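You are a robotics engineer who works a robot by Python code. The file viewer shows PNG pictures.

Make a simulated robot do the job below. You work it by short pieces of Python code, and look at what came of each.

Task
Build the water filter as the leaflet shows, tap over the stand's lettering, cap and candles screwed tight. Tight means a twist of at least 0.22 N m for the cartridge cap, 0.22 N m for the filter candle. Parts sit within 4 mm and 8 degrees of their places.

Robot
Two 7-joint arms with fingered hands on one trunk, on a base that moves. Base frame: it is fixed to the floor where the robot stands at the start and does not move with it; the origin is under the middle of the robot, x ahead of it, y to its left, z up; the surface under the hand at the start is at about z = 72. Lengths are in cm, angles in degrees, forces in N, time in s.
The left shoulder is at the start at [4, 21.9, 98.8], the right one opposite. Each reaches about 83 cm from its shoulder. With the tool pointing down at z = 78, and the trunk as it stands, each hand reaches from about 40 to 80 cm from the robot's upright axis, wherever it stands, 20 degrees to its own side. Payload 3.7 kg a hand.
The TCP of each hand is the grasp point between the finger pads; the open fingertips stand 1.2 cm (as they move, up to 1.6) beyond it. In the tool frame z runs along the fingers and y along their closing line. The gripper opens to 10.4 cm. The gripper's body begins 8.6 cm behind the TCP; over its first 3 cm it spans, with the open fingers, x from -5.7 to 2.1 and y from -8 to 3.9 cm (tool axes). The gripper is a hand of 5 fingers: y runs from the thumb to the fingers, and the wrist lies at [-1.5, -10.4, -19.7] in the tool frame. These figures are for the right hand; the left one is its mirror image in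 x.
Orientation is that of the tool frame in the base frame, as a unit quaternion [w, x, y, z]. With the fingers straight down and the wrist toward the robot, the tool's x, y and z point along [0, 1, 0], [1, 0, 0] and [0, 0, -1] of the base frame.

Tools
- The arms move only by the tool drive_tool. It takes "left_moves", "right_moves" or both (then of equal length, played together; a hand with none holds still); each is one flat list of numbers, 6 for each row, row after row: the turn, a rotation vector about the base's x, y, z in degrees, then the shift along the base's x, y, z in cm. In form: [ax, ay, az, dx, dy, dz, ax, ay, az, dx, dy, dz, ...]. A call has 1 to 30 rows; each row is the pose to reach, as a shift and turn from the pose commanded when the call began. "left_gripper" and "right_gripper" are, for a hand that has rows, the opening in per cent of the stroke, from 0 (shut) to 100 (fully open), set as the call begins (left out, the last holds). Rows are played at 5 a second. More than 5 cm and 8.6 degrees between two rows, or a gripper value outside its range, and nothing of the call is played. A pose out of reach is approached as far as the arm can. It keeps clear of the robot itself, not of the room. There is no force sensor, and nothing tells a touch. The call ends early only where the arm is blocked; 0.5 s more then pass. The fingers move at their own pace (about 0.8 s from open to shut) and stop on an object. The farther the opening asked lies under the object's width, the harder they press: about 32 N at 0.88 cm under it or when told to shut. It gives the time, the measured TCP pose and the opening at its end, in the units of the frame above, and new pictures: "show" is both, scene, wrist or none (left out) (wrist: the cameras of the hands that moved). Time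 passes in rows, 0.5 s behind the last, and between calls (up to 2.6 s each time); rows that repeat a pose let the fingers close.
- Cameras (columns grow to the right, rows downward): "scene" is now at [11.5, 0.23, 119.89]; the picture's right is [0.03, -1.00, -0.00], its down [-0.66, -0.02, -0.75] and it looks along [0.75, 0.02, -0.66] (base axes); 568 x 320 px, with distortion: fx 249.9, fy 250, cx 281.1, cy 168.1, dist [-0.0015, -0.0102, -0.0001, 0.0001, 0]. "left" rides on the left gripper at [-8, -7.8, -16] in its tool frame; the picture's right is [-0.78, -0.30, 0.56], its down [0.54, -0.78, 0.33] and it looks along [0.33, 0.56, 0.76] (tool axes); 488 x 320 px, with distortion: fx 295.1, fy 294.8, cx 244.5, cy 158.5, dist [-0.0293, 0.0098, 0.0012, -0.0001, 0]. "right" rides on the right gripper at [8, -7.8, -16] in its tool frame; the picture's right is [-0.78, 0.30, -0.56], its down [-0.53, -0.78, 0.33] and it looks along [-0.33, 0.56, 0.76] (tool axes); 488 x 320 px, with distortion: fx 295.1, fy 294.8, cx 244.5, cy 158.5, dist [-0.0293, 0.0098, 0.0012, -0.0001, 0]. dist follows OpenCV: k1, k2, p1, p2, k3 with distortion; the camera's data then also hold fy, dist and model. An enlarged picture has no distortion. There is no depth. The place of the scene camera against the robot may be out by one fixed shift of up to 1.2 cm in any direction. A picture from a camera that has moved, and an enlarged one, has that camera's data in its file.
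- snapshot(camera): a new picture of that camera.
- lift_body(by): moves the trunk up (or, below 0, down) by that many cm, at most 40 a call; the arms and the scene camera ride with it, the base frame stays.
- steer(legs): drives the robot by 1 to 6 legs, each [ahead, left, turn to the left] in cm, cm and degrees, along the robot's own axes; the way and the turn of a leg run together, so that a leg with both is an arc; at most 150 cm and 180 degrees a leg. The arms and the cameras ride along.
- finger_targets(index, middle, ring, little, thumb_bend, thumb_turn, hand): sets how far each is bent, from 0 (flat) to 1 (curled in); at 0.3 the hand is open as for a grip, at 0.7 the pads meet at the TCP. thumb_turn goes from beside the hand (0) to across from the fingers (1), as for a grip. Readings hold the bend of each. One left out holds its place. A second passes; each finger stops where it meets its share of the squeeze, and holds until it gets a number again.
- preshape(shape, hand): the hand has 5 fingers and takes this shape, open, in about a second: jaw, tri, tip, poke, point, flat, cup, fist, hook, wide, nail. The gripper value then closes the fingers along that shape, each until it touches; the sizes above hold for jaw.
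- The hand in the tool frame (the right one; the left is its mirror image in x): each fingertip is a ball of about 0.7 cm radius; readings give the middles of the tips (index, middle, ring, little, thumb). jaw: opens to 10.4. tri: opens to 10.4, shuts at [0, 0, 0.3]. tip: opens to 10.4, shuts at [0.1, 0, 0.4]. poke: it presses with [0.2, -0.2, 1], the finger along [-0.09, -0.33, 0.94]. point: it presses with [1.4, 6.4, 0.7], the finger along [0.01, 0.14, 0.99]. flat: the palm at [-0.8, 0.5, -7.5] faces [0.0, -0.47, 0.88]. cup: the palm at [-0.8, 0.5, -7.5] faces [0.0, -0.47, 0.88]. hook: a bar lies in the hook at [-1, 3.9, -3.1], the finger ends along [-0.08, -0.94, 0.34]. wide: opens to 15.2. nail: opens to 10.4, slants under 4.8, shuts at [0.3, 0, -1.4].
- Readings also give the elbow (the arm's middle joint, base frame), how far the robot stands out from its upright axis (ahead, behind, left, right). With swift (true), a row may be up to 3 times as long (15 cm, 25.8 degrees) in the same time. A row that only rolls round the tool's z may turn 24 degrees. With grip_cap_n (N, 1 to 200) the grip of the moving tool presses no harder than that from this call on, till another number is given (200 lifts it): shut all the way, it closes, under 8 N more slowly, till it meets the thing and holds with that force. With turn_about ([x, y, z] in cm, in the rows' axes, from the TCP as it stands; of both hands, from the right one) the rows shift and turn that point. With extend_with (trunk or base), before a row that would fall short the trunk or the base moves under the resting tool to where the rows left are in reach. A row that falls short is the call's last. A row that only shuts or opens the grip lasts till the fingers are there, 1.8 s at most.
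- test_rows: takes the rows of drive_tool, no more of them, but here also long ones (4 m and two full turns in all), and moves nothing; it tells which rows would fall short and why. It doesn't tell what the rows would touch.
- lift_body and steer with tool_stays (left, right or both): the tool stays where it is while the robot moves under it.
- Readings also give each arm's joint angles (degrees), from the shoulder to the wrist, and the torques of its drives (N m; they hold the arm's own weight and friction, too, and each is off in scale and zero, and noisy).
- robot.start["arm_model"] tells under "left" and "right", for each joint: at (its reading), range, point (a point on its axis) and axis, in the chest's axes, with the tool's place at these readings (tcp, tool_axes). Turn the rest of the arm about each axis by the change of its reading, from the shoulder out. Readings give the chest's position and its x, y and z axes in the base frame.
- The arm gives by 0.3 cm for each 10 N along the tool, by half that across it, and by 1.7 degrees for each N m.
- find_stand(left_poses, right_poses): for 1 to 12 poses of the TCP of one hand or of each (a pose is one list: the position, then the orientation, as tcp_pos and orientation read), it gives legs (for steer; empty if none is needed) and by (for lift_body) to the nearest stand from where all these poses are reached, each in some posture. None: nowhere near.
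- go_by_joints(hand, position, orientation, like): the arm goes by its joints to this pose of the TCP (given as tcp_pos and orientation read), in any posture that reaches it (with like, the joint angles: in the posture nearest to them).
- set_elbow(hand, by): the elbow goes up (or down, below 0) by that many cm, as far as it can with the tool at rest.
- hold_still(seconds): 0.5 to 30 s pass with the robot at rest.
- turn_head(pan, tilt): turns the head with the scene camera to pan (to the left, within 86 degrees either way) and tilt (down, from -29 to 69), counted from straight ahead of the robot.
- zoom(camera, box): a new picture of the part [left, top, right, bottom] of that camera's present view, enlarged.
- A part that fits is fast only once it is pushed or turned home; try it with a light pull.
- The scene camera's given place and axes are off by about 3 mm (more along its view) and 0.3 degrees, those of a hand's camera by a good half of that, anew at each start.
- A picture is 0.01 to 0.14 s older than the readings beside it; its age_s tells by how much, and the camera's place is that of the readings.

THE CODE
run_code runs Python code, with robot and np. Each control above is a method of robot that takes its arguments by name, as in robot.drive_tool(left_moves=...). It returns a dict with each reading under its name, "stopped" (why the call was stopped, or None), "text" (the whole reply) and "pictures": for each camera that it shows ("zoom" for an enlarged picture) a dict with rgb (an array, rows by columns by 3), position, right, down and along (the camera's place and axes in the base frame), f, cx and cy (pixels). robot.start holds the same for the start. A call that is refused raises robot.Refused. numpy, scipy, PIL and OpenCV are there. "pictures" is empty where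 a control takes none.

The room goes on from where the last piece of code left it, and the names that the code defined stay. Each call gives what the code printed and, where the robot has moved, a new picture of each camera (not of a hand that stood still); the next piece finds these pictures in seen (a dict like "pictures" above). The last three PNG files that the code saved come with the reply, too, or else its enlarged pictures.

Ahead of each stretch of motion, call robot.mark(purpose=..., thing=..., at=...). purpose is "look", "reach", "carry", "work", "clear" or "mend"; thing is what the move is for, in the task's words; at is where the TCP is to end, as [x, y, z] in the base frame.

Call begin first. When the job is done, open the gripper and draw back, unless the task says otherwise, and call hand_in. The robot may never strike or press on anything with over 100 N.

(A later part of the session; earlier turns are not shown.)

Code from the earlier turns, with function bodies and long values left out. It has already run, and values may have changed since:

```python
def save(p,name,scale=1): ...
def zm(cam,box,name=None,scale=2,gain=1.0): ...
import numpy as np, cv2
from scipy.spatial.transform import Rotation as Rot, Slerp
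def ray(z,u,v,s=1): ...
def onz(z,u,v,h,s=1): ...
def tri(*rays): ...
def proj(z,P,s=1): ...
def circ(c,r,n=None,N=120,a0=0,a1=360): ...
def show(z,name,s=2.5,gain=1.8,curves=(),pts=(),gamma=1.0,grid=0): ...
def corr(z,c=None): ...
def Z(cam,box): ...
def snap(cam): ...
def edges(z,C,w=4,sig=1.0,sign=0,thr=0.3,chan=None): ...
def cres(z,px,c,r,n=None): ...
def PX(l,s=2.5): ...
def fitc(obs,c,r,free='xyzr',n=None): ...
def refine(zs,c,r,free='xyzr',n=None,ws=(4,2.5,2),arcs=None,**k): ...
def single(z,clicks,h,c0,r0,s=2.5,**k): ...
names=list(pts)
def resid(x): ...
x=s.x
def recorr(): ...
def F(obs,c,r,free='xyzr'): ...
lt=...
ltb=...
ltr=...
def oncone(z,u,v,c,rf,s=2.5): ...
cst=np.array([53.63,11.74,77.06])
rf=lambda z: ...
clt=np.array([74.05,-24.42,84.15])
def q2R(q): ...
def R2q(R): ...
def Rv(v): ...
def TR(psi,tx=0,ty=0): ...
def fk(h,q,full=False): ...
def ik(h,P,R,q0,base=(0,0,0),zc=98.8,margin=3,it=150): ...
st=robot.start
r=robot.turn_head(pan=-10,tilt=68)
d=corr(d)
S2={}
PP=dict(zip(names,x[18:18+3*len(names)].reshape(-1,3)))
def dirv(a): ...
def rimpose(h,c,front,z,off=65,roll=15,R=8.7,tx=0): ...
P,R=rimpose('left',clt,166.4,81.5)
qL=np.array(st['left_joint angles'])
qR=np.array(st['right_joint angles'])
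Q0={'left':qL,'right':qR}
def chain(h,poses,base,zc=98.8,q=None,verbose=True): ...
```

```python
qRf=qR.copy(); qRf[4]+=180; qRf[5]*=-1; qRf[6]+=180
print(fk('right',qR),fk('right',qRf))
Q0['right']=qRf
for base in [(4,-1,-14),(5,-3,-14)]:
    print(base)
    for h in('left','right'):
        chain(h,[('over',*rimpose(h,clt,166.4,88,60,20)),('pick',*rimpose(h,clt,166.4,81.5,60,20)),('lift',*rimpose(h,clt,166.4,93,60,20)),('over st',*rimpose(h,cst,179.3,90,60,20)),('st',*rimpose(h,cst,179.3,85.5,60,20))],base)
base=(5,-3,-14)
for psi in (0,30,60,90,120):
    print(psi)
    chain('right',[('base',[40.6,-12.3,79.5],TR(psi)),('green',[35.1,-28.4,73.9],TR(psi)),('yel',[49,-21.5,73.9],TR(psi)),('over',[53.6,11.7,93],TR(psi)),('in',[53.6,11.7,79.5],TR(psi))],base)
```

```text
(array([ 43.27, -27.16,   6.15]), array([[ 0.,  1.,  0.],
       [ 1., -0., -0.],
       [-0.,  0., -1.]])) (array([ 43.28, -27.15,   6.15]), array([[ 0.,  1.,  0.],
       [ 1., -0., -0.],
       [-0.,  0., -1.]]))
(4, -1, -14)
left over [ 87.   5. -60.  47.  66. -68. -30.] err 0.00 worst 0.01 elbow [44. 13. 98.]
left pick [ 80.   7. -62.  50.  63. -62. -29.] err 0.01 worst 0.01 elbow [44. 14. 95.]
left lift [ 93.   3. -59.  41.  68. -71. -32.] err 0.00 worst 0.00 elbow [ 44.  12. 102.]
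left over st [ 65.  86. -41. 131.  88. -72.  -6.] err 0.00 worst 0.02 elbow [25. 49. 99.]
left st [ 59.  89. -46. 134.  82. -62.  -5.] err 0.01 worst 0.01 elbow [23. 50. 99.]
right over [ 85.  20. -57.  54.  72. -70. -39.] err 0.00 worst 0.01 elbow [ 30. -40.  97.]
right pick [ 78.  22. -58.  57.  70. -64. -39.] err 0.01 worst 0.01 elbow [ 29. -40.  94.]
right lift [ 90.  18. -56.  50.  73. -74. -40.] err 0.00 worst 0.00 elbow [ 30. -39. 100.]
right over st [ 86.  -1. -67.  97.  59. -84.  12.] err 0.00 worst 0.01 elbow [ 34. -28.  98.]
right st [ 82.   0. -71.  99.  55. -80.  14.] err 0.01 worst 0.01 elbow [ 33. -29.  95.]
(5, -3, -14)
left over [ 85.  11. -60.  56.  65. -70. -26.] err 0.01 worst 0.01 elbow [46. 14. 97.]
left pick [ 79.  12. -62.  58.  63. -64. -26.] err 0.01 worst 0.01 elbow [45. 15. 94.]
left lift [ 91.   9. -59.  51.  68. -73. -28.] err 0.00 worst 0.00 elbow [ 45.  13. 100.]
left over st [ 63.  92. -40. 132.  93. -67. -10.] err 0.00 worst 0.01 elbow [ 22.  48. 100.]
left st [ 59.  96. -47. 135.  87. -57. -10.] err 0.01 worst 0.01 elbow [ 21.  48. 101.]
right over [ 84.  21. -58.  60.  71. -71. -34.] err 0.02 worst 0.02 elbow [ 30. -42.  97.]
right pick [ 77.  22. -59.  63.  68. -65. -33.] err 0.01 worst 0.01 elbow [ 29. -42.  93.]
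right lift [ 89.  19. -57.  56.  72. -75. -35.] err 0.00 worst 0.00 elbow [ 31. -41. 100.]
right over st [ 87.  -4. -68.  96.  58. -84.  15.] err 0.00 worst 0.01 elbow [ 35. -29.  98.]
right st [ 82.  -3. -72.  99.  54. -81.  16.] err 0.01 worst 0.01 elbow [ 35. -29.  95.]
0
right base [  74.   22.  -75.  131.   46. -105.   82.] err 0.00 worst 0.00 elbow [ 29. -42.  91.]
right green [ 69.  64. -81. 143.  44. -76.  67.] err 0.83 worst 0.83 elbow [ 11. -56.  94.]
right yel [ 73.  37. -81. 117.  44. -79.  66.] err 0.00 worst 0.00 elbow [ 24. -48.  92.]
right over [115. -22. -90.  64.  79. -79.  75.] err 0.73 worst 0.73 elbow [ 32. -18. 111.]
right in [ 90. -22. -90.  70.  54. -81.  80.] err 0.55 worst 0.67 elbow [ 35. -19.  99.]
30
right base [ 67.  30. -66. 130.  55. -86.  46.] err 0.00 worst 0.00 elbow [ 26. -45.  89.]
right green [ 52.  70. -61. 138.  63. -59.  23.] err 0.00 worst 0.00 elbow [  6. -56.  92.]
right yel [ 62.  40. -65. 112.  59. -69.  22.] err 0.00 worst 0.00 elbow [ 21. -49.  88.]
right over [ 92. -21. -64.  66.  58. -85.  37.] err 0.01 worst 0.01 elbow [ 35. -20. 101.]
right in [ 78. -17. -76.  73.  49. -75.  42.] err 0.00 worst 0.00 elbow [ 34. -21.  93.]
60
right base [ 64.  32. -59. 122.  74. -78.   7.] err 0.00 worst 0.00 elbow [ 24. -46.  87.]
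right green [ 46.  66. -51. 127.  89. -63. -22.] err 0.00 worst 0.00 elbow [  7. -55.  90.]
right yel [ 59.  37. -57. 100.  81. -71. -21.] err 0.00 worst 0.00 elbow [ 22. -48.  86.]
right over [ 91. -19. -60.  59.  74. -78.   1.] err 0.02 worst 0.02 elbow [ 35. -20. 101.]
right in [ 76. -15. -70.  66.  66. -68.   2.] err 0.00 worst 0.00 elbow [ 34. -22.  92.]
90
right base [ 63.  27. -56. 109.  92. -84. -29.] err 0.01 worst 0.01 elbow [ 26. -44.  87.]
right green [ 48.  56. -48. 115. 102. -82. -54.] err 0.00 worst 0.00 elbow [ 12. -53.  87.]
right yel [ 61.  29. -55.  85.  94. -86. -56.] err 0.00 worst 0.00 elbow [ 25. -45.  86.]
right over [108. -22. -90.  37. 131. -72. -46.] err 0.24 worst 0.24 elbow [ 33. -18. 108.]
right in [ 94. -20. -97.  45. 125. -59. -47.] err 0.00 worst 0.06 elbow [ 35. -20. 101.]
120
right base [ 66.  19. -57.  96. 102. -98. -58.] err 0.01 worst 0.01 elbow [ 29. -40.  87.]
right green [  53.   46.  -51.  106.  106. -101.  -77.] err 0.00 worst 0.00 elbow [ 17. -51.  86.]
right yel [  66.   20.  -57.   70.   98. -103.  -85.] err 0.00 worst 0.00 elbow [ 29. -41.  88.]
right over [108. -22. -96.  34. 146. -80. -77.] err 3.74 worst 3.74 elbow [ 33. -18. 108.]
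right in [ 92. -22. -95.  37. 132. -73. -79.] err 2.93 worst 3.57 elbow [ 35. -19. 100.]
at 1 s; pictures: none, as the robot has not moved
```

```python
lib4=r'''
LAST={}
def upd(r):
    LAST.update({k:v for k,v in r.items() if k not in('pictures','text')}); return r
def pose(h): return np.array(LAST[h+'_tcp_pos'],float),q2R(LAST[h+'_orientation'])
def brief(r,hs=('left','right')):
    print('t',r.get('t'),'stopped',r.get('stopped'),'base',r.get('robot x, y, heading'),'chest',r.get('chest position'))
    for h in hs:
        P,R=pose(h)
        print(' ',h,P,'z',np.round(R[:,2],3),'psi %.1f'%np.degrees(np.arctan2(R[1,1],R[0,1])),'w',LAST[h+'_gripper_width'],'bend',LAST[h+'_bend'],'q',LAST[h+'_joint angles'])
def tips(h,world=True):
    P,R=pose(h);T=np.array(LAST[h+'_fingertips']);return P+T@R.T if world else T
def ang(R1,R2): return np.degrees(np.linalg.norm(Rot.from_matrix(R2@R1.T).as_rotvec()))
def plan(K,v=3.0,w=6.0,blend=2.5,ease=True):
    """K: {hand:[(P,R),...]} from the present pose; gives {hand:[(P,R)...]} rows on a rounded path"""
    hs=list(K);ks={h:[pose(h)]+[(np.array(P,float),R) for P,R in K[h]] for h in hs};n=len(ks[hs[0]])
    vs=np.broadcast_to(v,n-1)
    T=[0]
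    for i in range(n-1):
        T.append(T[-1]+max(0.15,max(max(np.linalg.norm(ks[h][i+1][0]-ks[h][i][0])/vs[i],ang(ks[h][i][1],ks[h][i+1][1])/w) for h in hs)))
    T=np.array(T);b=blend/2 if ease else 0.01
    N=max(1,int(np.ceil(T[-1]+2*b-0.3)));ts=np.linspace(-b,T[-1]+b,N+1)[1:]
    kk=np.linspace(-b,b,21);out={}
    for h in hs:
        Ps=np.array([k[0] for k in ks[h]]);sl=Slerp(T,Rot.from_matrix(np.array([k[1] for k in ks[h]])));rows=[]
        for t in ts:
            tt=np.clip(t+kk,0,T[-1])
            rows.append((np.array([np.interp(tt,T,Ps[:,j]).mean() for j in range(3)]),sl(tt).mean().as_matrix()))
        out[h]=rows
    return out
def torows(h,rows,ref=None):
    P0,R0=pose(h) if ref is None else ref
    return [float(round(x,3)) for P,R in rows for x in np.r_[np.degrees(Rot.from_matrix(R@R0.T).as_rotvec()),P-P0]]
def test(pl):
    n=len(next(iter(pl.values())));idx=np.unique(np.linspace(0,n-1,min(n,30)).round().astype(int))
    t=robot.test_rows(**{h+'_moves':torows(h,[pl[h][i] for i in idx]) for h in pl})['text'];return t
def run(pl,grip=None,cap=None,hold=0,quiet=False,**kw):
    pl={h:list(r)+[r[-1]]*hold for h,r in pl.items()};n=len(next(iter(pl.values())));ref={h:pose(h) for h in pl}
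    for a in range(0,n,30):
        args={h+'_moves':torows(h,pl[h][a:a+30],ref[h]) for h in pl}
        if a==0:
            for h,g in (grip or {}).items(): args[h+'_gripper']=float(g)
            if cap is not None: args['grip_cap_n']=cap
        r=upd(robot.drive_tool(**args,**kw));ref={h:pl[h][min(n,a+30)-1] for h in pl}
        if r['stopped'] or 'short' in r['text']: print('!!',r['text'][:600]);break
    if not quiet: brief(r,list(pl))
    return r
def go(K,v=3.0,w=6.0,blend=2.5,check=True,**kw):
    pl=plan(K,v,w,blend)
    if check:
        t=test(pl)
        if not t.startswith('every row is in reach'): print('NOT RUN:',t); raise RuntimeError('reach')
    return run(pl,**kw)
def grip(g,cap=None,**kw):
    args={}
    for h,val in g.items(): args[h+'_moves']=[0]*6;args[h+'_gripper']=float(val)
    if cap is not None: args['grip_cap_n']=cap
    r=upd(robot.drive_tool(**args,**kw));brief(r,list(g));return r
def mark(p,t,at): robot.mark(purpose=p,thing=t,at=[float(round(x,1)) for x in at])
def around(cam,P,half):
    """enlarged picture round a base-frame point; half = half width in cm"""
    z=snap(cam);q=proj(z,P)[0];H,W=z['rgb'].shape[:2]
    dep=(np.array(P)-z['position'])@z['along'];hw=max(half*z['f']/dep,W/12);hh=hw*H/W
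    hw=min(hw,W/2);hh=min(hh,H/2)
    cx=np.clip(q[0],hw,W-hw);cy=np.clip(q[1],hh,H-hh)
    o=Z(cam,[cx-hw,cy-hh,cx+hw,cy+hh])
    o['st']=dict(LAST);return o
'''
open('lib4.py','w').write(lib4); exec(lib4)
upd(r)
mark('reach','lower tank',[62,-31,96])
upd(robot.turn_head(pan=10,tilt=43))
r=upd(robot.steer(legs=[[4,-0.5,-14]])); print(r['text'])
```

```text
t: 4.2
left_tcp_pos: [57.07, 4.26, 105.64]
left_orientation: [-0.001, 0.788, 0.615, -0.001]
left_gripper_width: 10.38
left_shape: jaw
left_bend: [0.3, 0.3, 0.3, 0.3, 0.3, 0.97]
left_fingertips: [[-0.56, 5.78, 0.31], [1.1, 5.96, 0.39], [2.79, 5.98, -0.05], [4.33, 5.69, -1.94], [-0.01, -5.87, 0.18]]
left_joint angles: [99.0, 32.7, -48.4, 93.4, 66.0, -114.8, 46.6]
left_joint torques: [12.37, -0.89, 3.27, 0.28, -0.38, 0.59, 0.06]
left_elbow: [42.97, 28.44, 104.47]
right_tcp_pos: [39.56, -37.88, 104.6]
right_orientation: [-0.001, 0.788, 0.615, -0.001]
right_gripper_width: 10.38
right_shape: jaw
right_bend: [0.3, 0.3, 0.3, 0.3, 0.3, 0.97]
right_fingertips: [[0.6, 5.81, 0.33], [-1.13, 5.76, 0.37], [-2.84, 5.93, 0.01], [-4.39, 5.71, -1.88], [-0.07, -5.97, 0.16]]
right_joint angles: [97.1, 52.5, -44.1, 107.4, -101.8, 115.0, -134.9]
right_joint torques: [11.04, -1.51, 4.85, -0.89, -0.33, -0.49, 0.0]
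right_elbow: [16.23, -51.56, 102.66]
trunk travel left (down, up): [-22.5, 24.6]
robot x, y, heading: [3.86, -0.93, -13.9]
stands out: [58.0, 42.7, 45.7, 54.2]
chest position: [4.08, -1.1, 98.79]
chest axes: [[0.9704, -0.2415, -0.0018], [0.2415, 0.9704, 0.0006], [0.0016, -0.0011, 1.0]]
head pan, tilt: [9.9, 42.9]
at 4 s; pictures: scene, right, left
```

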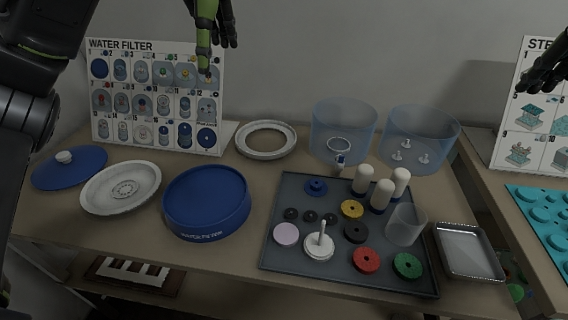

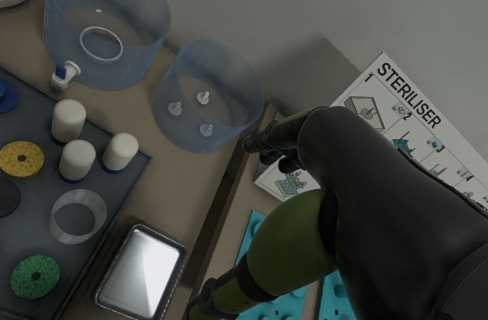

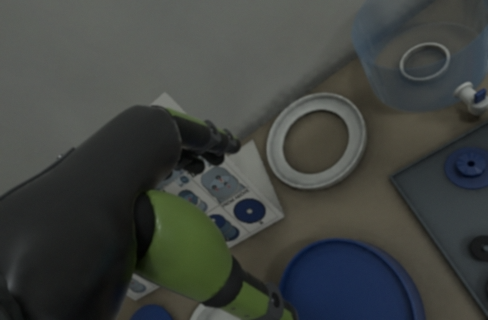

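```python
show(Z('scene',[84,45,179,98]),'a.png')
S3={};R1={};L1={}
S3['t1']=Z('scene',[272,198,380,262]);S3['t3']=Z('scene',[335,195,445,285]);S3['t2']=Z('scene',[295,150,420,225]);S3['lt']=Z('scene',[290,95,420,180]);S3['ut']=Z('scene',[355,100,490,180]);S3['st']=Z('scene',[140,160,285,245]);S3['rg']=Z('scene',[218,115,313,168]);S3['ds']=Z('scene',[70,155,180,220])
R1['a']=Z('right',[0,95,160,200]);R1['b']=Z('right',[0,180,170,305]);R1['lt']=Z('right',[20,0,190,110]);R1['ut']=Z('right',[125,35,295,160])
L1['lt']=Z('left',[330,0,488,125]);L1['rg']=Z('left',[245,85,410,200]);L1['cap']=Z('left',[380,130,488,205])
show(S3['t2'],'b.png',pts=list(PP.values()));show(R1['a'],'c.png',pts=list(PP.values()))
```

```text
at 4 s; pictures: a.png, b.png, c.png
```

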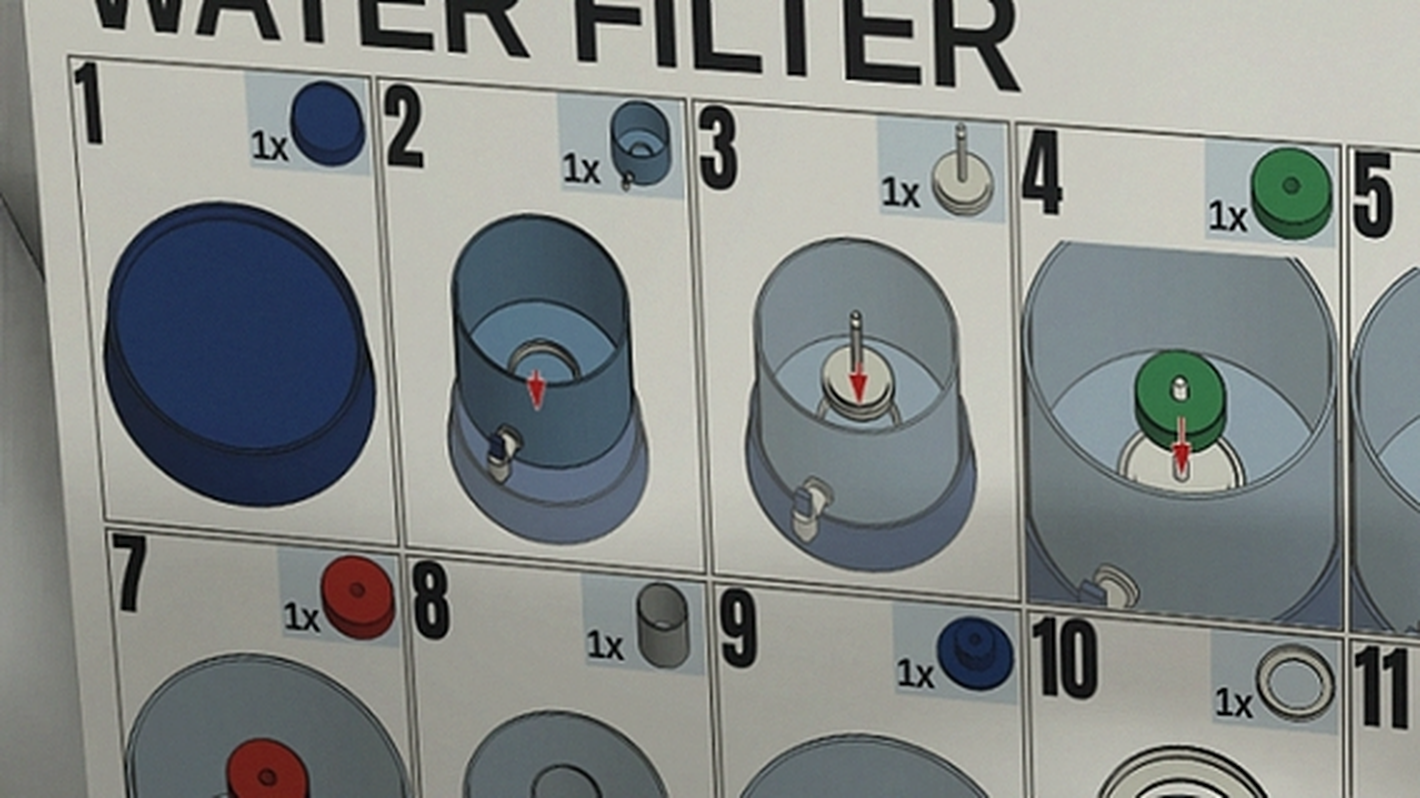

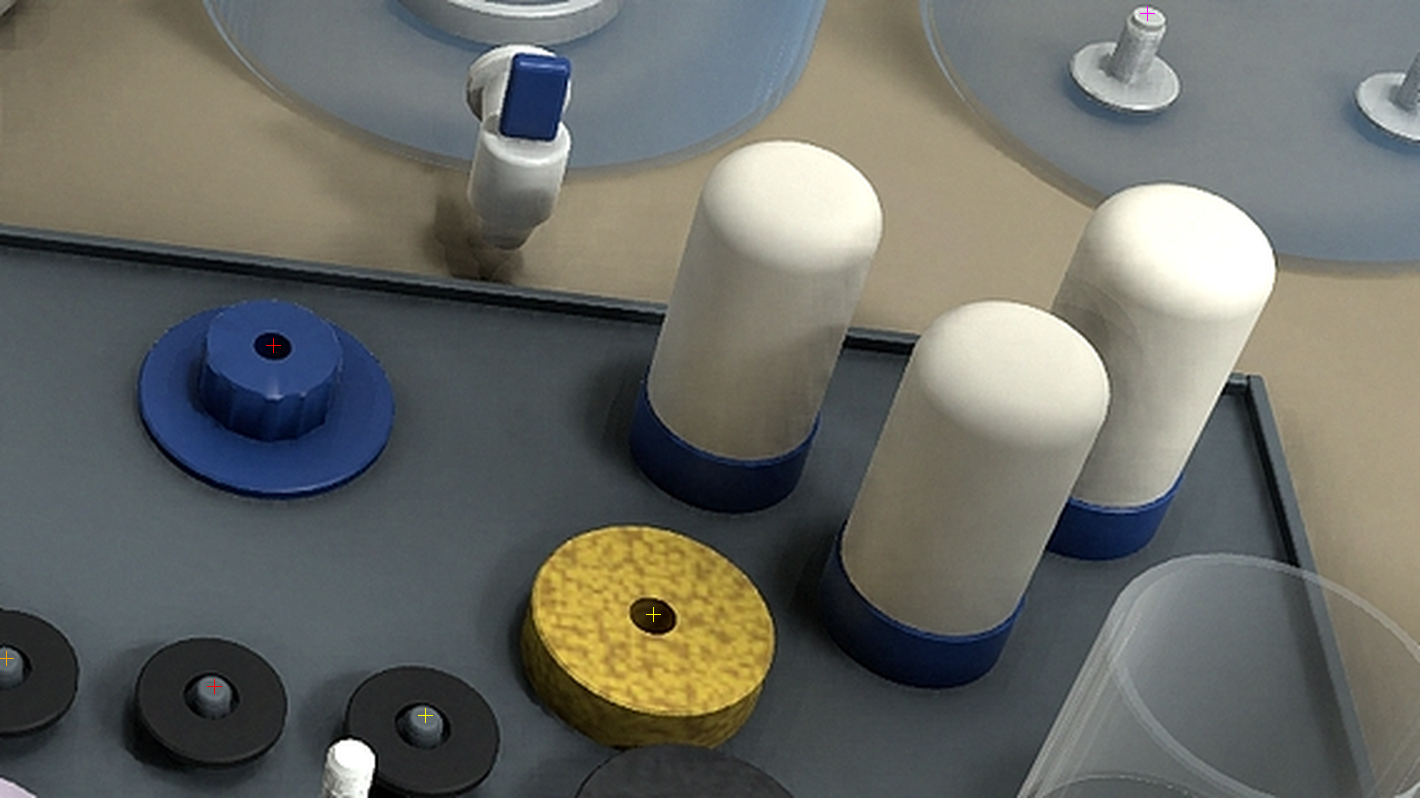

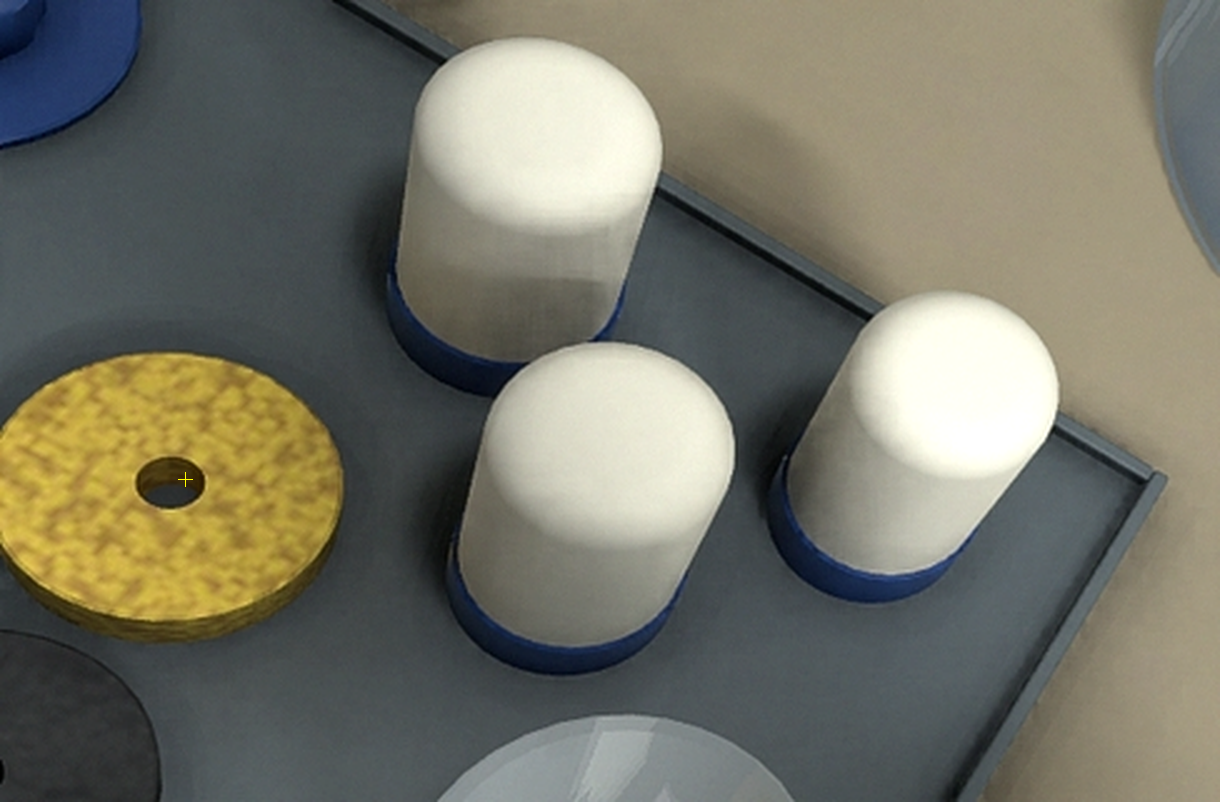

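```python
CAN=[]
for a,b,top in [([(631,440),(670,492),(740,512),(790,497)],[(388,310),(420,368),(480,393),(622,305)],((792,180),(535,125))),([(821,600),(865,660),(940,688),(995,665)],[(447,580),(490,650),(560,675),(650,640)],((1012,345),(610,432))),([(1052,548),(1100,559),(1150,542)],[(767,510),(800,575),(865,603),(940,578)],((1180,222),(955,372)))]:
    p0=onz(R1['a'],*b[1],72.4,2.5)
    c=F([(S3['t2'],a),(R1['a'],b)],p0+[1.5,-1,0],2,'xyr'); t=tri(ray(S3['t2'],*top[0],2.5),ray(R1['a'],*top[1],2.5)); print(c,t); CAN.append(c[0])
def rimpose(h,c,front,z,off=60,roll=20,R=8.7,tx=0):
    a=front-off if h=='left' else front+off
    return np.array([c[0],c[1],z])+R*dirv(a),TR(a+180,tx,roll if h=='left' else -roll)
base=(4.0,-1.05,-14)
Pp,Rp=rimpose('right',clt,166.4,90)
q1=chain('right',[('pre',Pp,Rp)],base)[0][0]
q0=np.array(LAST['right_joint angles'])
for t in np.linspace(0,1,9):
    p,r_,pp,_=fk('right',q0+(q1-q0)*t,True); Rb=Rv([0,0,-14]); o=np.array([4.08,-1.1,98.8]); print(np.round(Rb@p+o), np.round(Rb@(p+r_@[8,-7.8,-16])+o), np.round(Rb@pp[3]+o))
```

```text
(array([ 55.01, -24.96,  72.4 ]), np.float64(2.0056709300265294), 1.0783048673997504) (array([ 54.67, -24.69,  81.31]), [0.12513612961259757, 0.12513612961257145])
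(array([ 49.76, -27.77,  72.4 ]), np.float64(1.9084196202677806), 0.5866639103012388) (array([ 49.68, -27.56,  81.28]), [0.08885867817081282, 0.08885867817082109])
(array([ 53.15, -32.68,  72.4 ]), np.float64(2.0506958709125493), 0.6551446608566585) (array([ 52.84, -32.39,  81.33]), [0.10677744535846863, 0.10677744535847487])
right pre [ 87.  19. -57.  53.  72. -72. -39.] err 0.00 worst 0.01 elbow [ 30. -39.  98.]
[ 40. -38. 105.] [ 34. -28. 121.] [ 16. -52. 103.]
[ 43. -26. 108.] [ 36. -27. 126.] [ 18. -51. 103.]
[ 43. -17. 117.] [ 40. -31. 131.] [ 20. -49. 102.]
[ 46. -17. 129.] [ 46. -36. 131.] [ 22. -48. 102.]
[ 54. -25. 135.] [ 53. -41. 125.] [ 24. -47. 101.]
[ 65. -34. 132.] [ 58. -42. 116.] [ 26. -45. 100.]
[ 73. -40. 119.] [ 58. -38. 107.] [ 27. -43. 100.]
[ 74. -38. 103.] [ 56. -32. 102.] [ 29. -41.  99.]
[ 68. -31.  90.] [ 53. -27. 102.] [ 30. -39.  98.]
at 4 s; pictures: none, as the robot has not moved
```

```python
Pm=np.array([57,-32,97.]);Rm=TR(35,0,-12)
q1=chain('right',[('pre',Pm,Rm)],base)[0][0]
mark('reach','lower tank',Pm)
try:
    r=upd(robot.go_by_joints(hand='right',position=Pm.tolist(),orientation=R2q(Rm),like=q1.tolist())); brief(r)
except robot.Refused as e: print(e)
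```

```text
right pre [ 89.  34. -52.  80.  75. -88. -12.] err 0.00 worst 0.00 elbow [ 25. -46.  99.]
t 10.3 stopped None base [3.87, -0.94, -13.9] chest [4.09, -0.91, 98.74]
  left [ 57.12   4.22 105.66] z [-0. -0. -1.] psi -14.1 w 10.38 bend [0.3, 0.3, 0.3, 0.3, 0.3, 0.97] q [99.0, 32.8, -48.3, 93.6, 66.1, -114.9, 46.8]
  right [ 57.12 -32.07  96.87] z [ 0.12 -0.17 -0.98] psi 35.0 w 10.38 bend [0.3, 0.3, 0.3, 0.3, 0.3, 0.97] q [88.0, 33.2, -50.4, 79.8, 74.4, -88.8, -12.2]
at 10 s; pictures: scene, right
```

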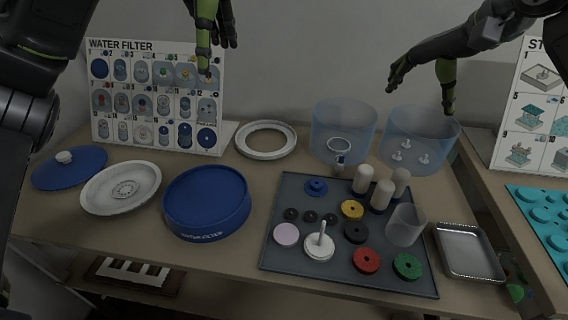

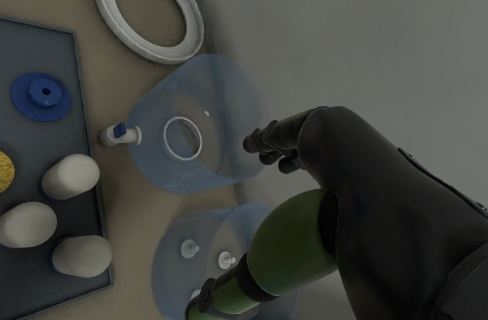

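```python
H1=Z('scene',[370,0,568,125]);H1['st']=dict(LAST)
H2=Z('right',[150,90,488,320]);H2['st']=dict(LAST)
R2={};R2['lt']=Z('right',[85,45,300,200]);R2['cap']=Z('right',[0,60,100,130]);R2['ut']=Z('right',[140,195,300,310])
show(H1,'a.png',pts=list(tips('right'))+[pose('right')[0]],gamma=0.6,gain=1.6);show(H2,'b.png',pts=list(tips('right'))+[pose('right')[0]],gamma=0.6,gain=1.6)
show(R2['lt'],'c.png',curves=[circ(lt[0],lt[1]),circ(ltb[0],ltb[1]),circ(ltr[0],ltr[1])])
```

```text
at 10 s; pictures: a.png, b.png, c.png
```

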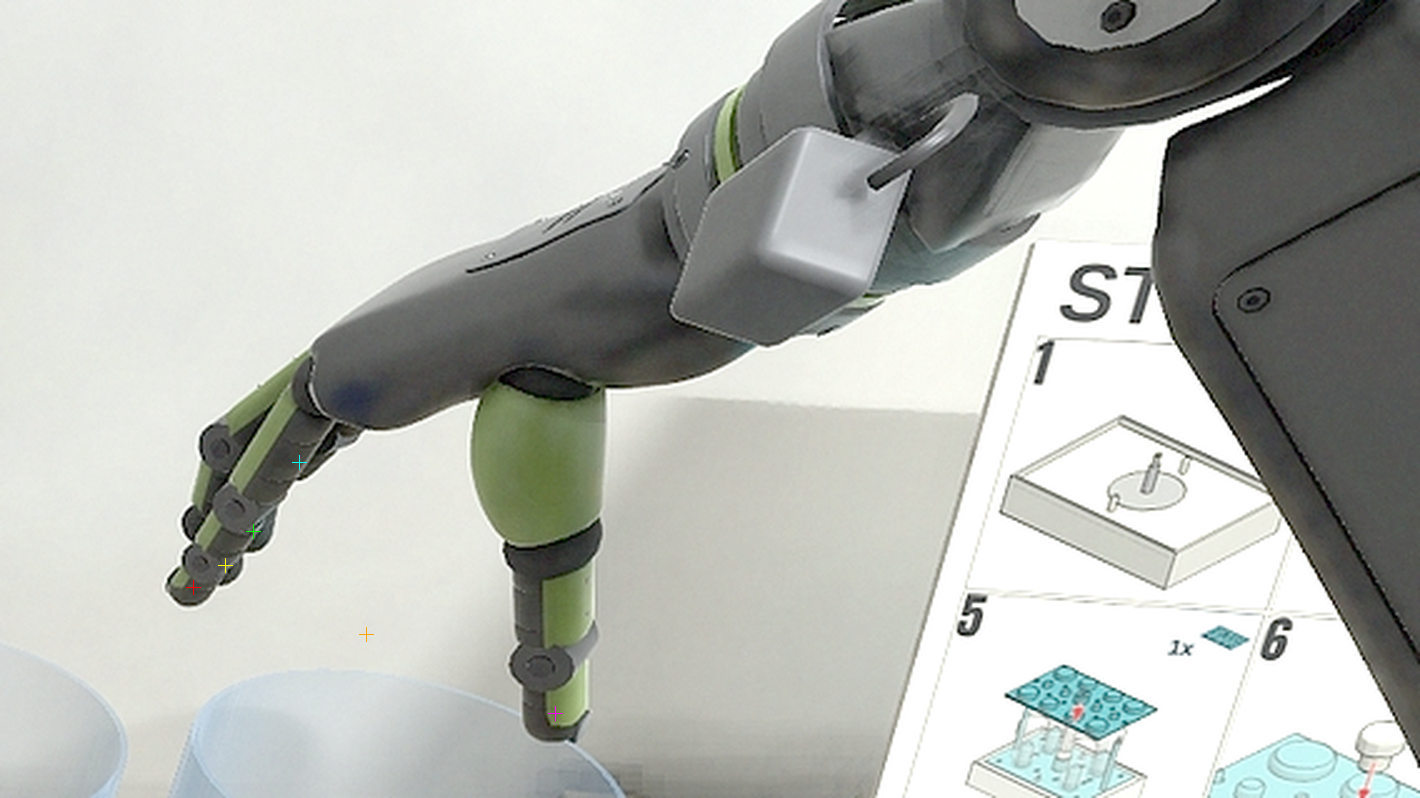

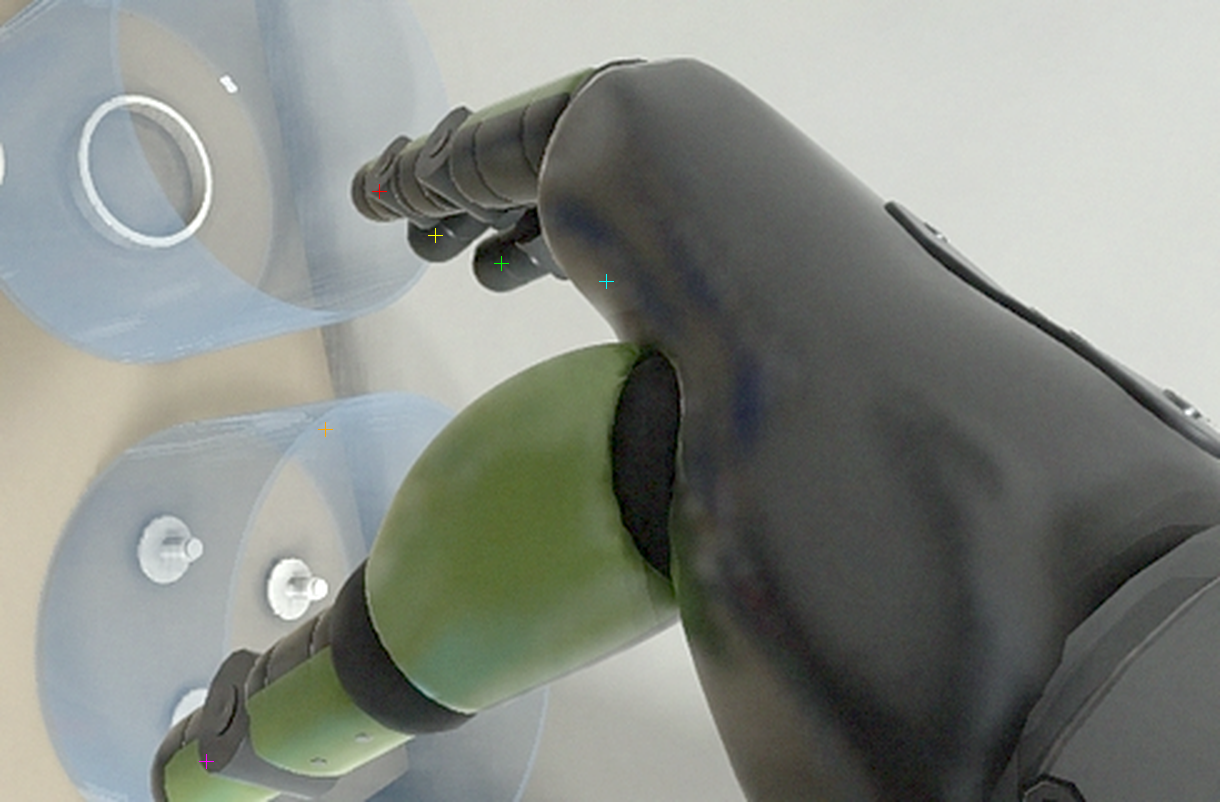

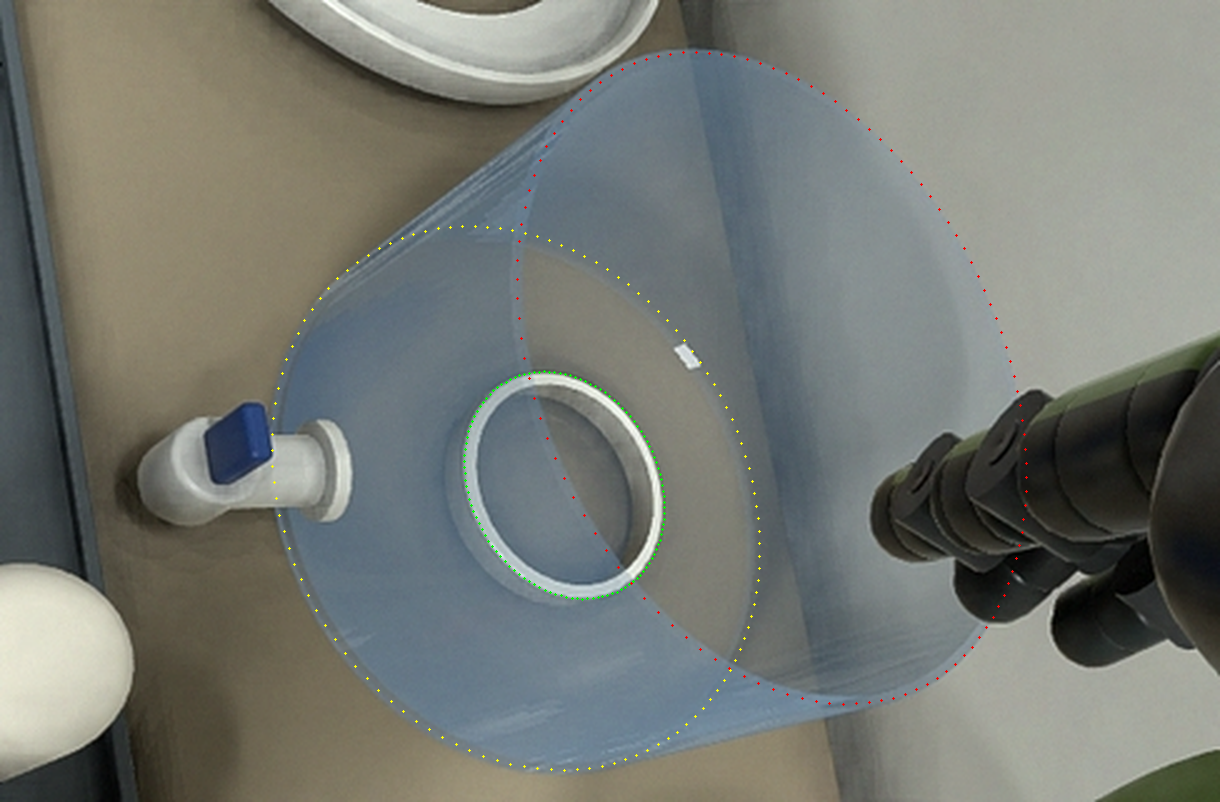

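```python
clt=np.array([74.1,-24.42,84.15])
K={h:[rimpose(h,clt,166.4,91,65),rimpose(h,clt,166.4,87,65),rimpose(h,clt,166.4,80.8,65)] for h in('left','right')}
pl=plan(K,v=[3.2,2.5,2.0]); print(len(pl['left'])); print(test(pl))
mark('reach','lower tank',K['right'][-1][0])
r=go(K,v=[3.2,2.5,2.0],grip={'left':48,'right':48})
print(LAST['right_fingertips'])
HD=[(LAST['right_bend'],LAST['right_fingertips']),(st['right_bend'],st['right_fingertips'])]
```

```text
19
every row is in reach
left fingertips at the last pose, as now bent (base frame): [[73.0, -21.5, 80.5], [74.6, -21.3, 81.0], [76.0, -21.1, 82.0], [76.7, -20.7, 84.3], [71.2, -10.0, 80.8]]
right fingertips at the last pose, as now bent (base frame): [[71.8, -26.3, 80.4], [73.2, -27.3, 80.9], [74.3, -28.2, 81.9], [74.8, -28.8, 84.2], [64.9, -35.8, 80.8]]
t 15.3 stopped None base [3.87, -0.94, -13.9] chest [4.15, -1.08, 98.75]
  left [ 72.43 -15.79  80.95] z [ 0.34  0.07 -0.94] psi -78.5 w 4.96 bend [0.51, 0.51, 0.51, 0.51, 0.51, 1.0] q [82.0, 7.1, -64.3, 45.4, 71.0, -60.2, -37.8]
  right [ 68.65 -31.18  80.82] z [ 0.27 -0.21 -0.94] psi 51.3 w 4.94 bend [0.51, 0.51, 0.51, 0.51, 0.52, 1.0] q [76.6, 19.3, -52.8, 52.2, 70.6, -66.6, -48.7]
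[[0.62, 3.23, 0.4], [-1.06, 3.19, 0.23], [-2.63, 3.34, 0.07], [-4.33, 3.36, -1.24], [0.05, -3.29, 0.33]]
at 15 s; pictures: scene, right, left
```

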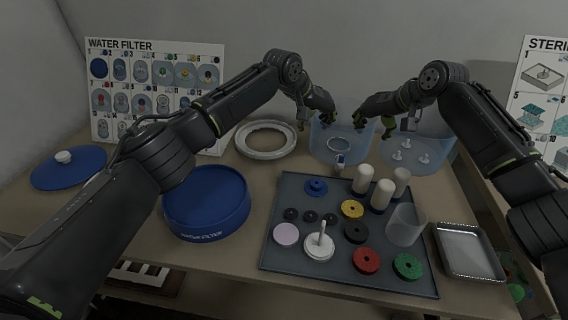

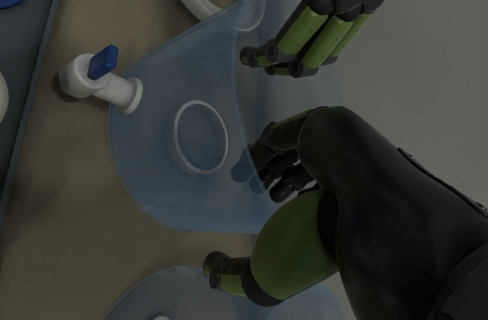

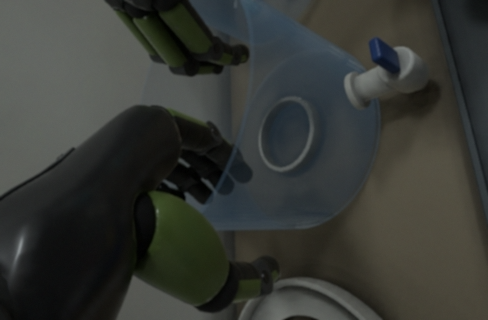

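```python
cv=[circ(lt[0],lt[1]),circ(ltb[0],ltb[1]),circ(ltr[0],ltr[1])]
H3=Z('scene',[285,60,425,180]);H3['st']=dict(LAST)
G0={'right':snap('right'),'left':snap('left')}
G0z={'right':Z('right',[40,30,300,240]),'left':Z('left',[190,25,450,240])}
show(H3,'a.png',curves=cv,gamma=0.7,gain=1.6)
mark('reach','lower tank',pose('right')[0])
grip({'left':0,'right':0},cap=16)
HD.append((LAST['right_bend'],LAST['right_fingertips'])); print(LAST['right_fingertips'],LAST['left_fingertips'])
show(Z('right',[40,30,300,240]),'b.png',curves=cv,gamma=0.7,gain=1.6);show(Z('left',[190,25,450,240]),'c.png',curves=cv,gamma=0.7,gain=1.6)
```

```text
t 18.0 stopped None base [3.87, -0.93, -13.9] chest [4.15, -1.08, 98.74]
  left [ 72.33 -15.76  81.06] z [ 0.34  0.07 -0.94] psi -78.6 w 0.08 bend [0.69, 0.68, 0.65, 0.63, 0.72, 1.0] q [82.1, 7.0, -64.3, 45.5, 71.0, -60.2, -37.8]
  right [ 68.69 -31.16  80.81] z [ 0.27 -0.21 -0.94] psi 51.3 w 0.0 bend [0.69, 0.71, 0.68, 0.66, 0.69, 1.0] q [76.6, 19.2, -52.8, 52.0, 70.6, -66.6, -48.8]
[[0.56, 0.35, 0.4], [-1.17, 0.63, 0.26], [-2.81, 0.99, 0.0], [-4.31, 1.34, -1.24], [0.02, -0.83, 0.22]] [[-0.66, 0.8, 0.4], [1.04, 0.94, 0.35], [2.81, 1.37, -0.06], [4.19, 1.94, -1.2], [0.0, -0.6, 0.28]]
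at 18 s; pictures: scene, right, left, a.png, b.png, c.png
```

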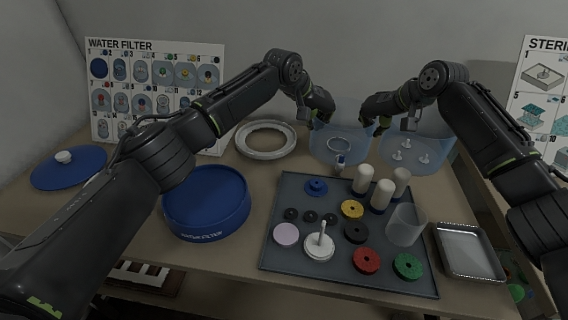

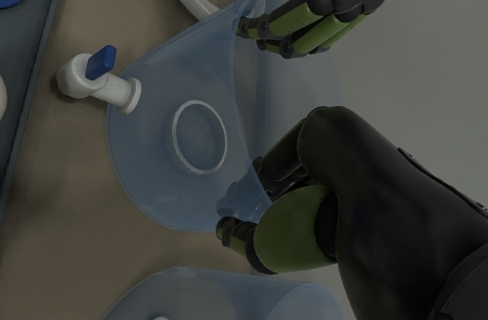

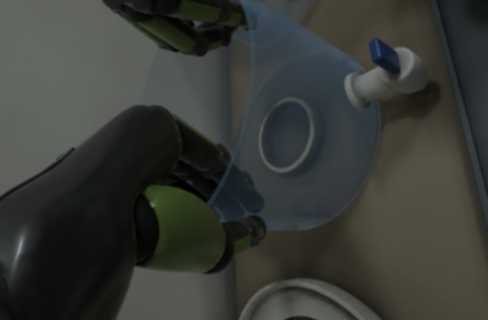

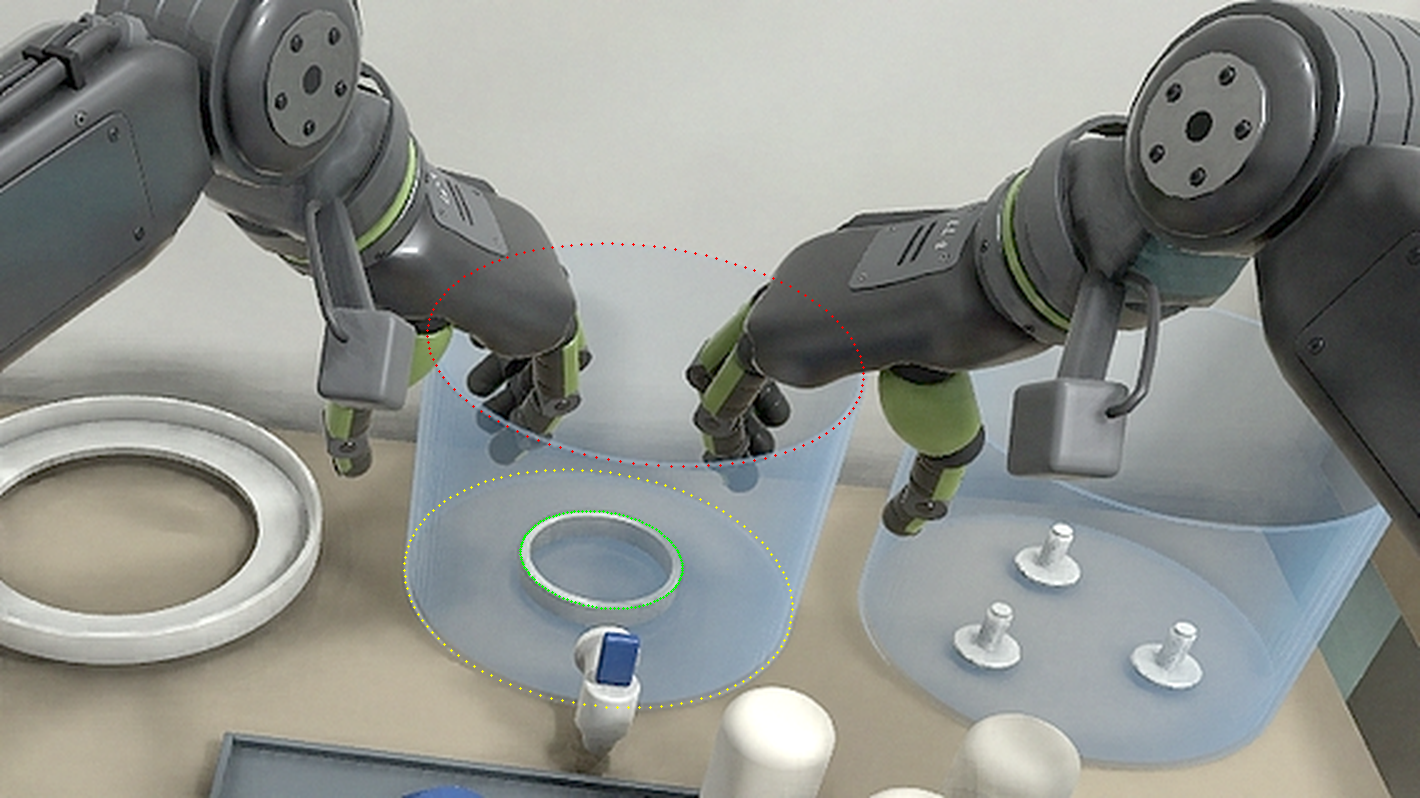

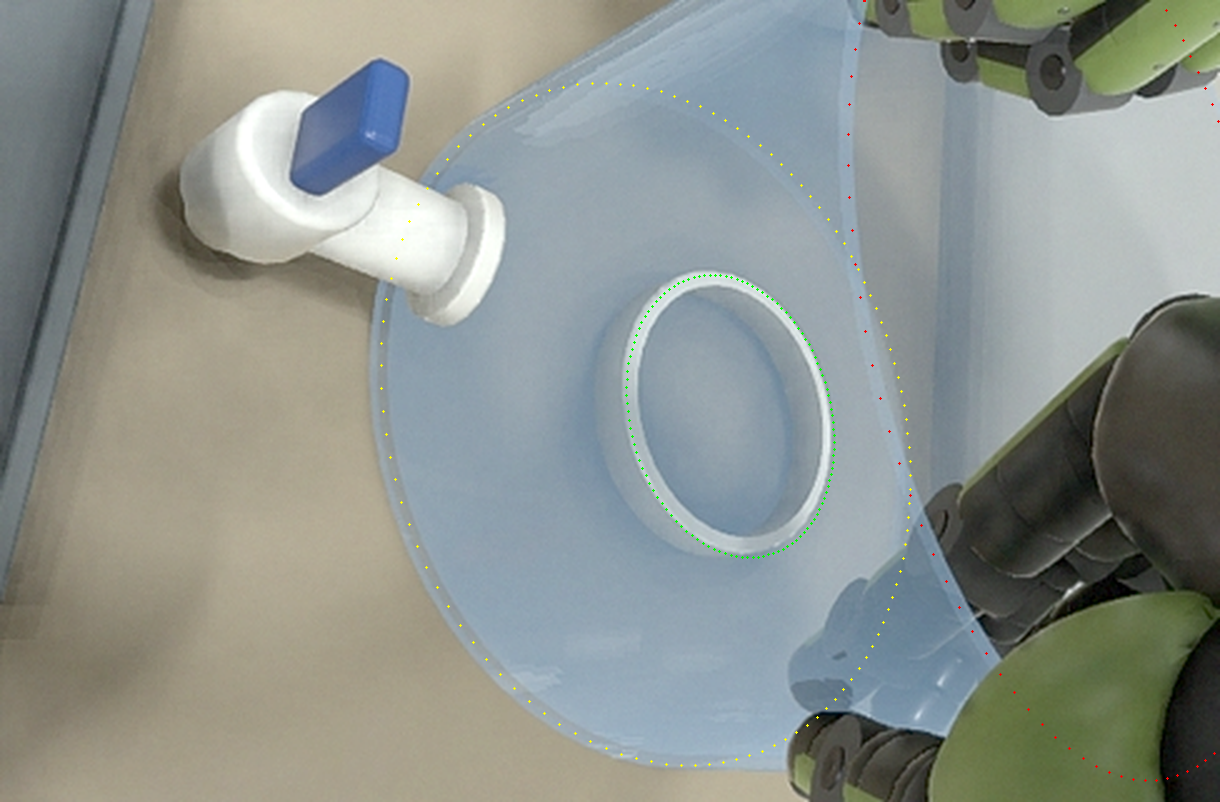

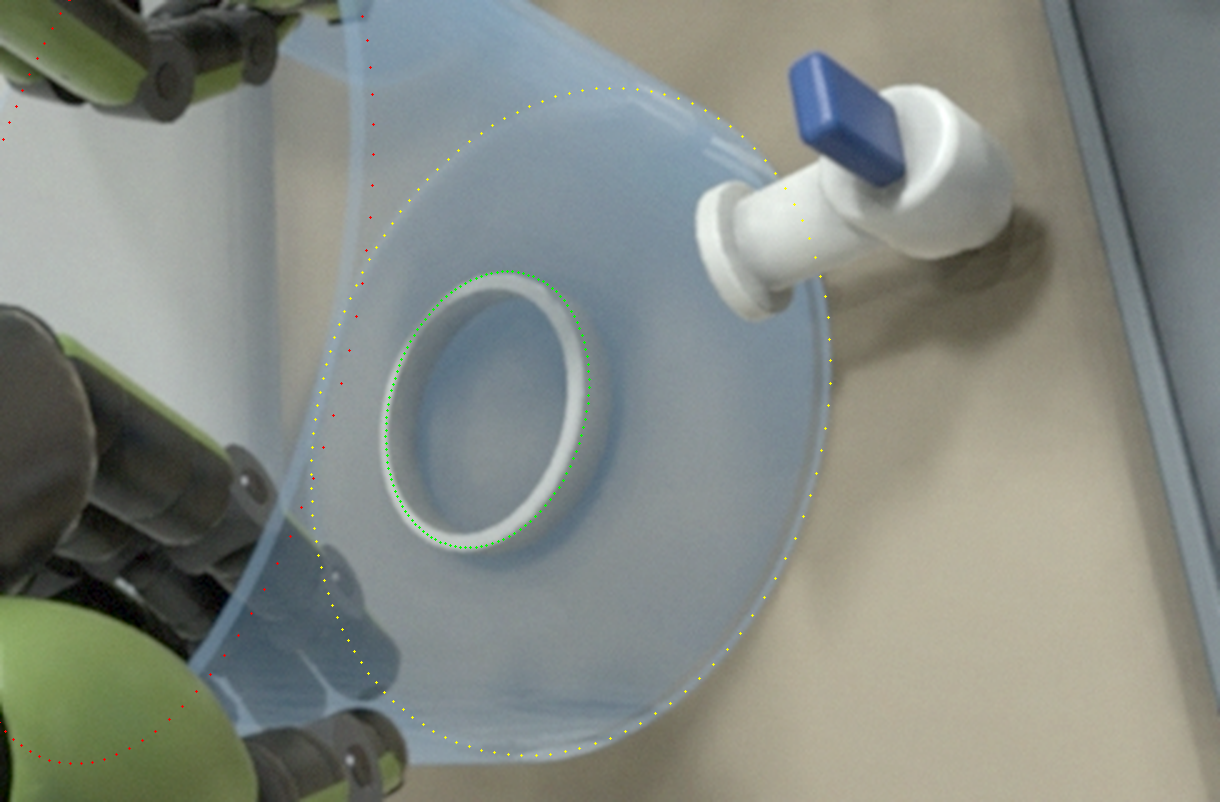

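```python
lib5=r'''
def carry2(c0,keys,v=2.5,w=5,blend=3,**kw):
    """both hands move a body whose reference point is now at c0; keys: (point, rotation since now)"""
    ref={h:pose(h) for h in('left','right')};c0=np.array(c0,float)
    LAST['obj_tcp_pos']=c0;LAST['obj_orientation']=[1,0,0,0]
    rows=plan({'obj':keys},v,w,blend)['obj']
    pl={h:[(P+R@(ref[h][0]-c0),R@ref[h][1]) for P,R in rows] for h in ref}
    t=test(pl)
    if not t.startswith('every row is in reach'): print('NOT RUN:',t); raise RuntimeError('reach')
    return run(pl,**kw)
I3=np.eye(3)
'''
open('lib5.py','w').write(lib5); exec(lib5)
c0=np.array([74.0,-24.4,72.1])
Trel={h:(pose(h)[1].T@(c0-pose(h)[0]),pose(h)[1].T) for h in('left','right')}
mark('carry','lower tank',pose('right')[0]+[0,0,8])
r=carry2(c0,[(c0+[0,0,3],I3),(c0+[-1.5,2,8],I3)],v=[1.5,2.5])
def objpose(h): P,R=pose(h); return P+R@Trel[h][0],R@Trel[h][1]
def tankcv(c,R): n=R[:,2]; return [circ(c+12*n,8.85,n),circ(c,8.85,n),circ(c+1.15*n,3.66,n)]
c,R=objpose('right'); print(c,objpose('left')[0]); cv=tankcv(c,R)
show(around('scene',c+[0,0,6],20),'a.png',curves=cv,gamma=0.7,gain=1.6)
show(Z('right',[40,30,300,240]),'b.png',curves=cv,gamma=0.7,gain=1.6);show(Z('left',[190,25,450,240]),'c.png',curves=cv,gamma=0.7,gain=1.6)
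```

```text
t 19.8 stopped None base [3.87, -0.93, -13.9] chest [4.18, -1.07, 98.78]
  left [ 70.75 -13.78  88.99] z [ 0.34  0.07 -0.94] psi -78.5 w 0.2 bend [0.7, 0.69, 0.66, 0.64, 0.71, 1.0] q [87.7, 11.5, -61.6, 53.8, 72.1, -69.4, -33.2]
  right [ 67.05 -28.98  88.9 ] z [ 0.27 -0.22 -0.94] psi 51.4 w 0.0 bend [0.69, 0.71, 0.68, 0.67, 0.7, 1.0] q [83.7, 19.7, -53.2, 57.5, 71.6, -74.2, -41.5]
[ 72.32 -22.22  80.16] [ 72.42 -22.38  80.  ]
at 20 s; pictures: scene, right, left, a.png, b.png, c.png
```

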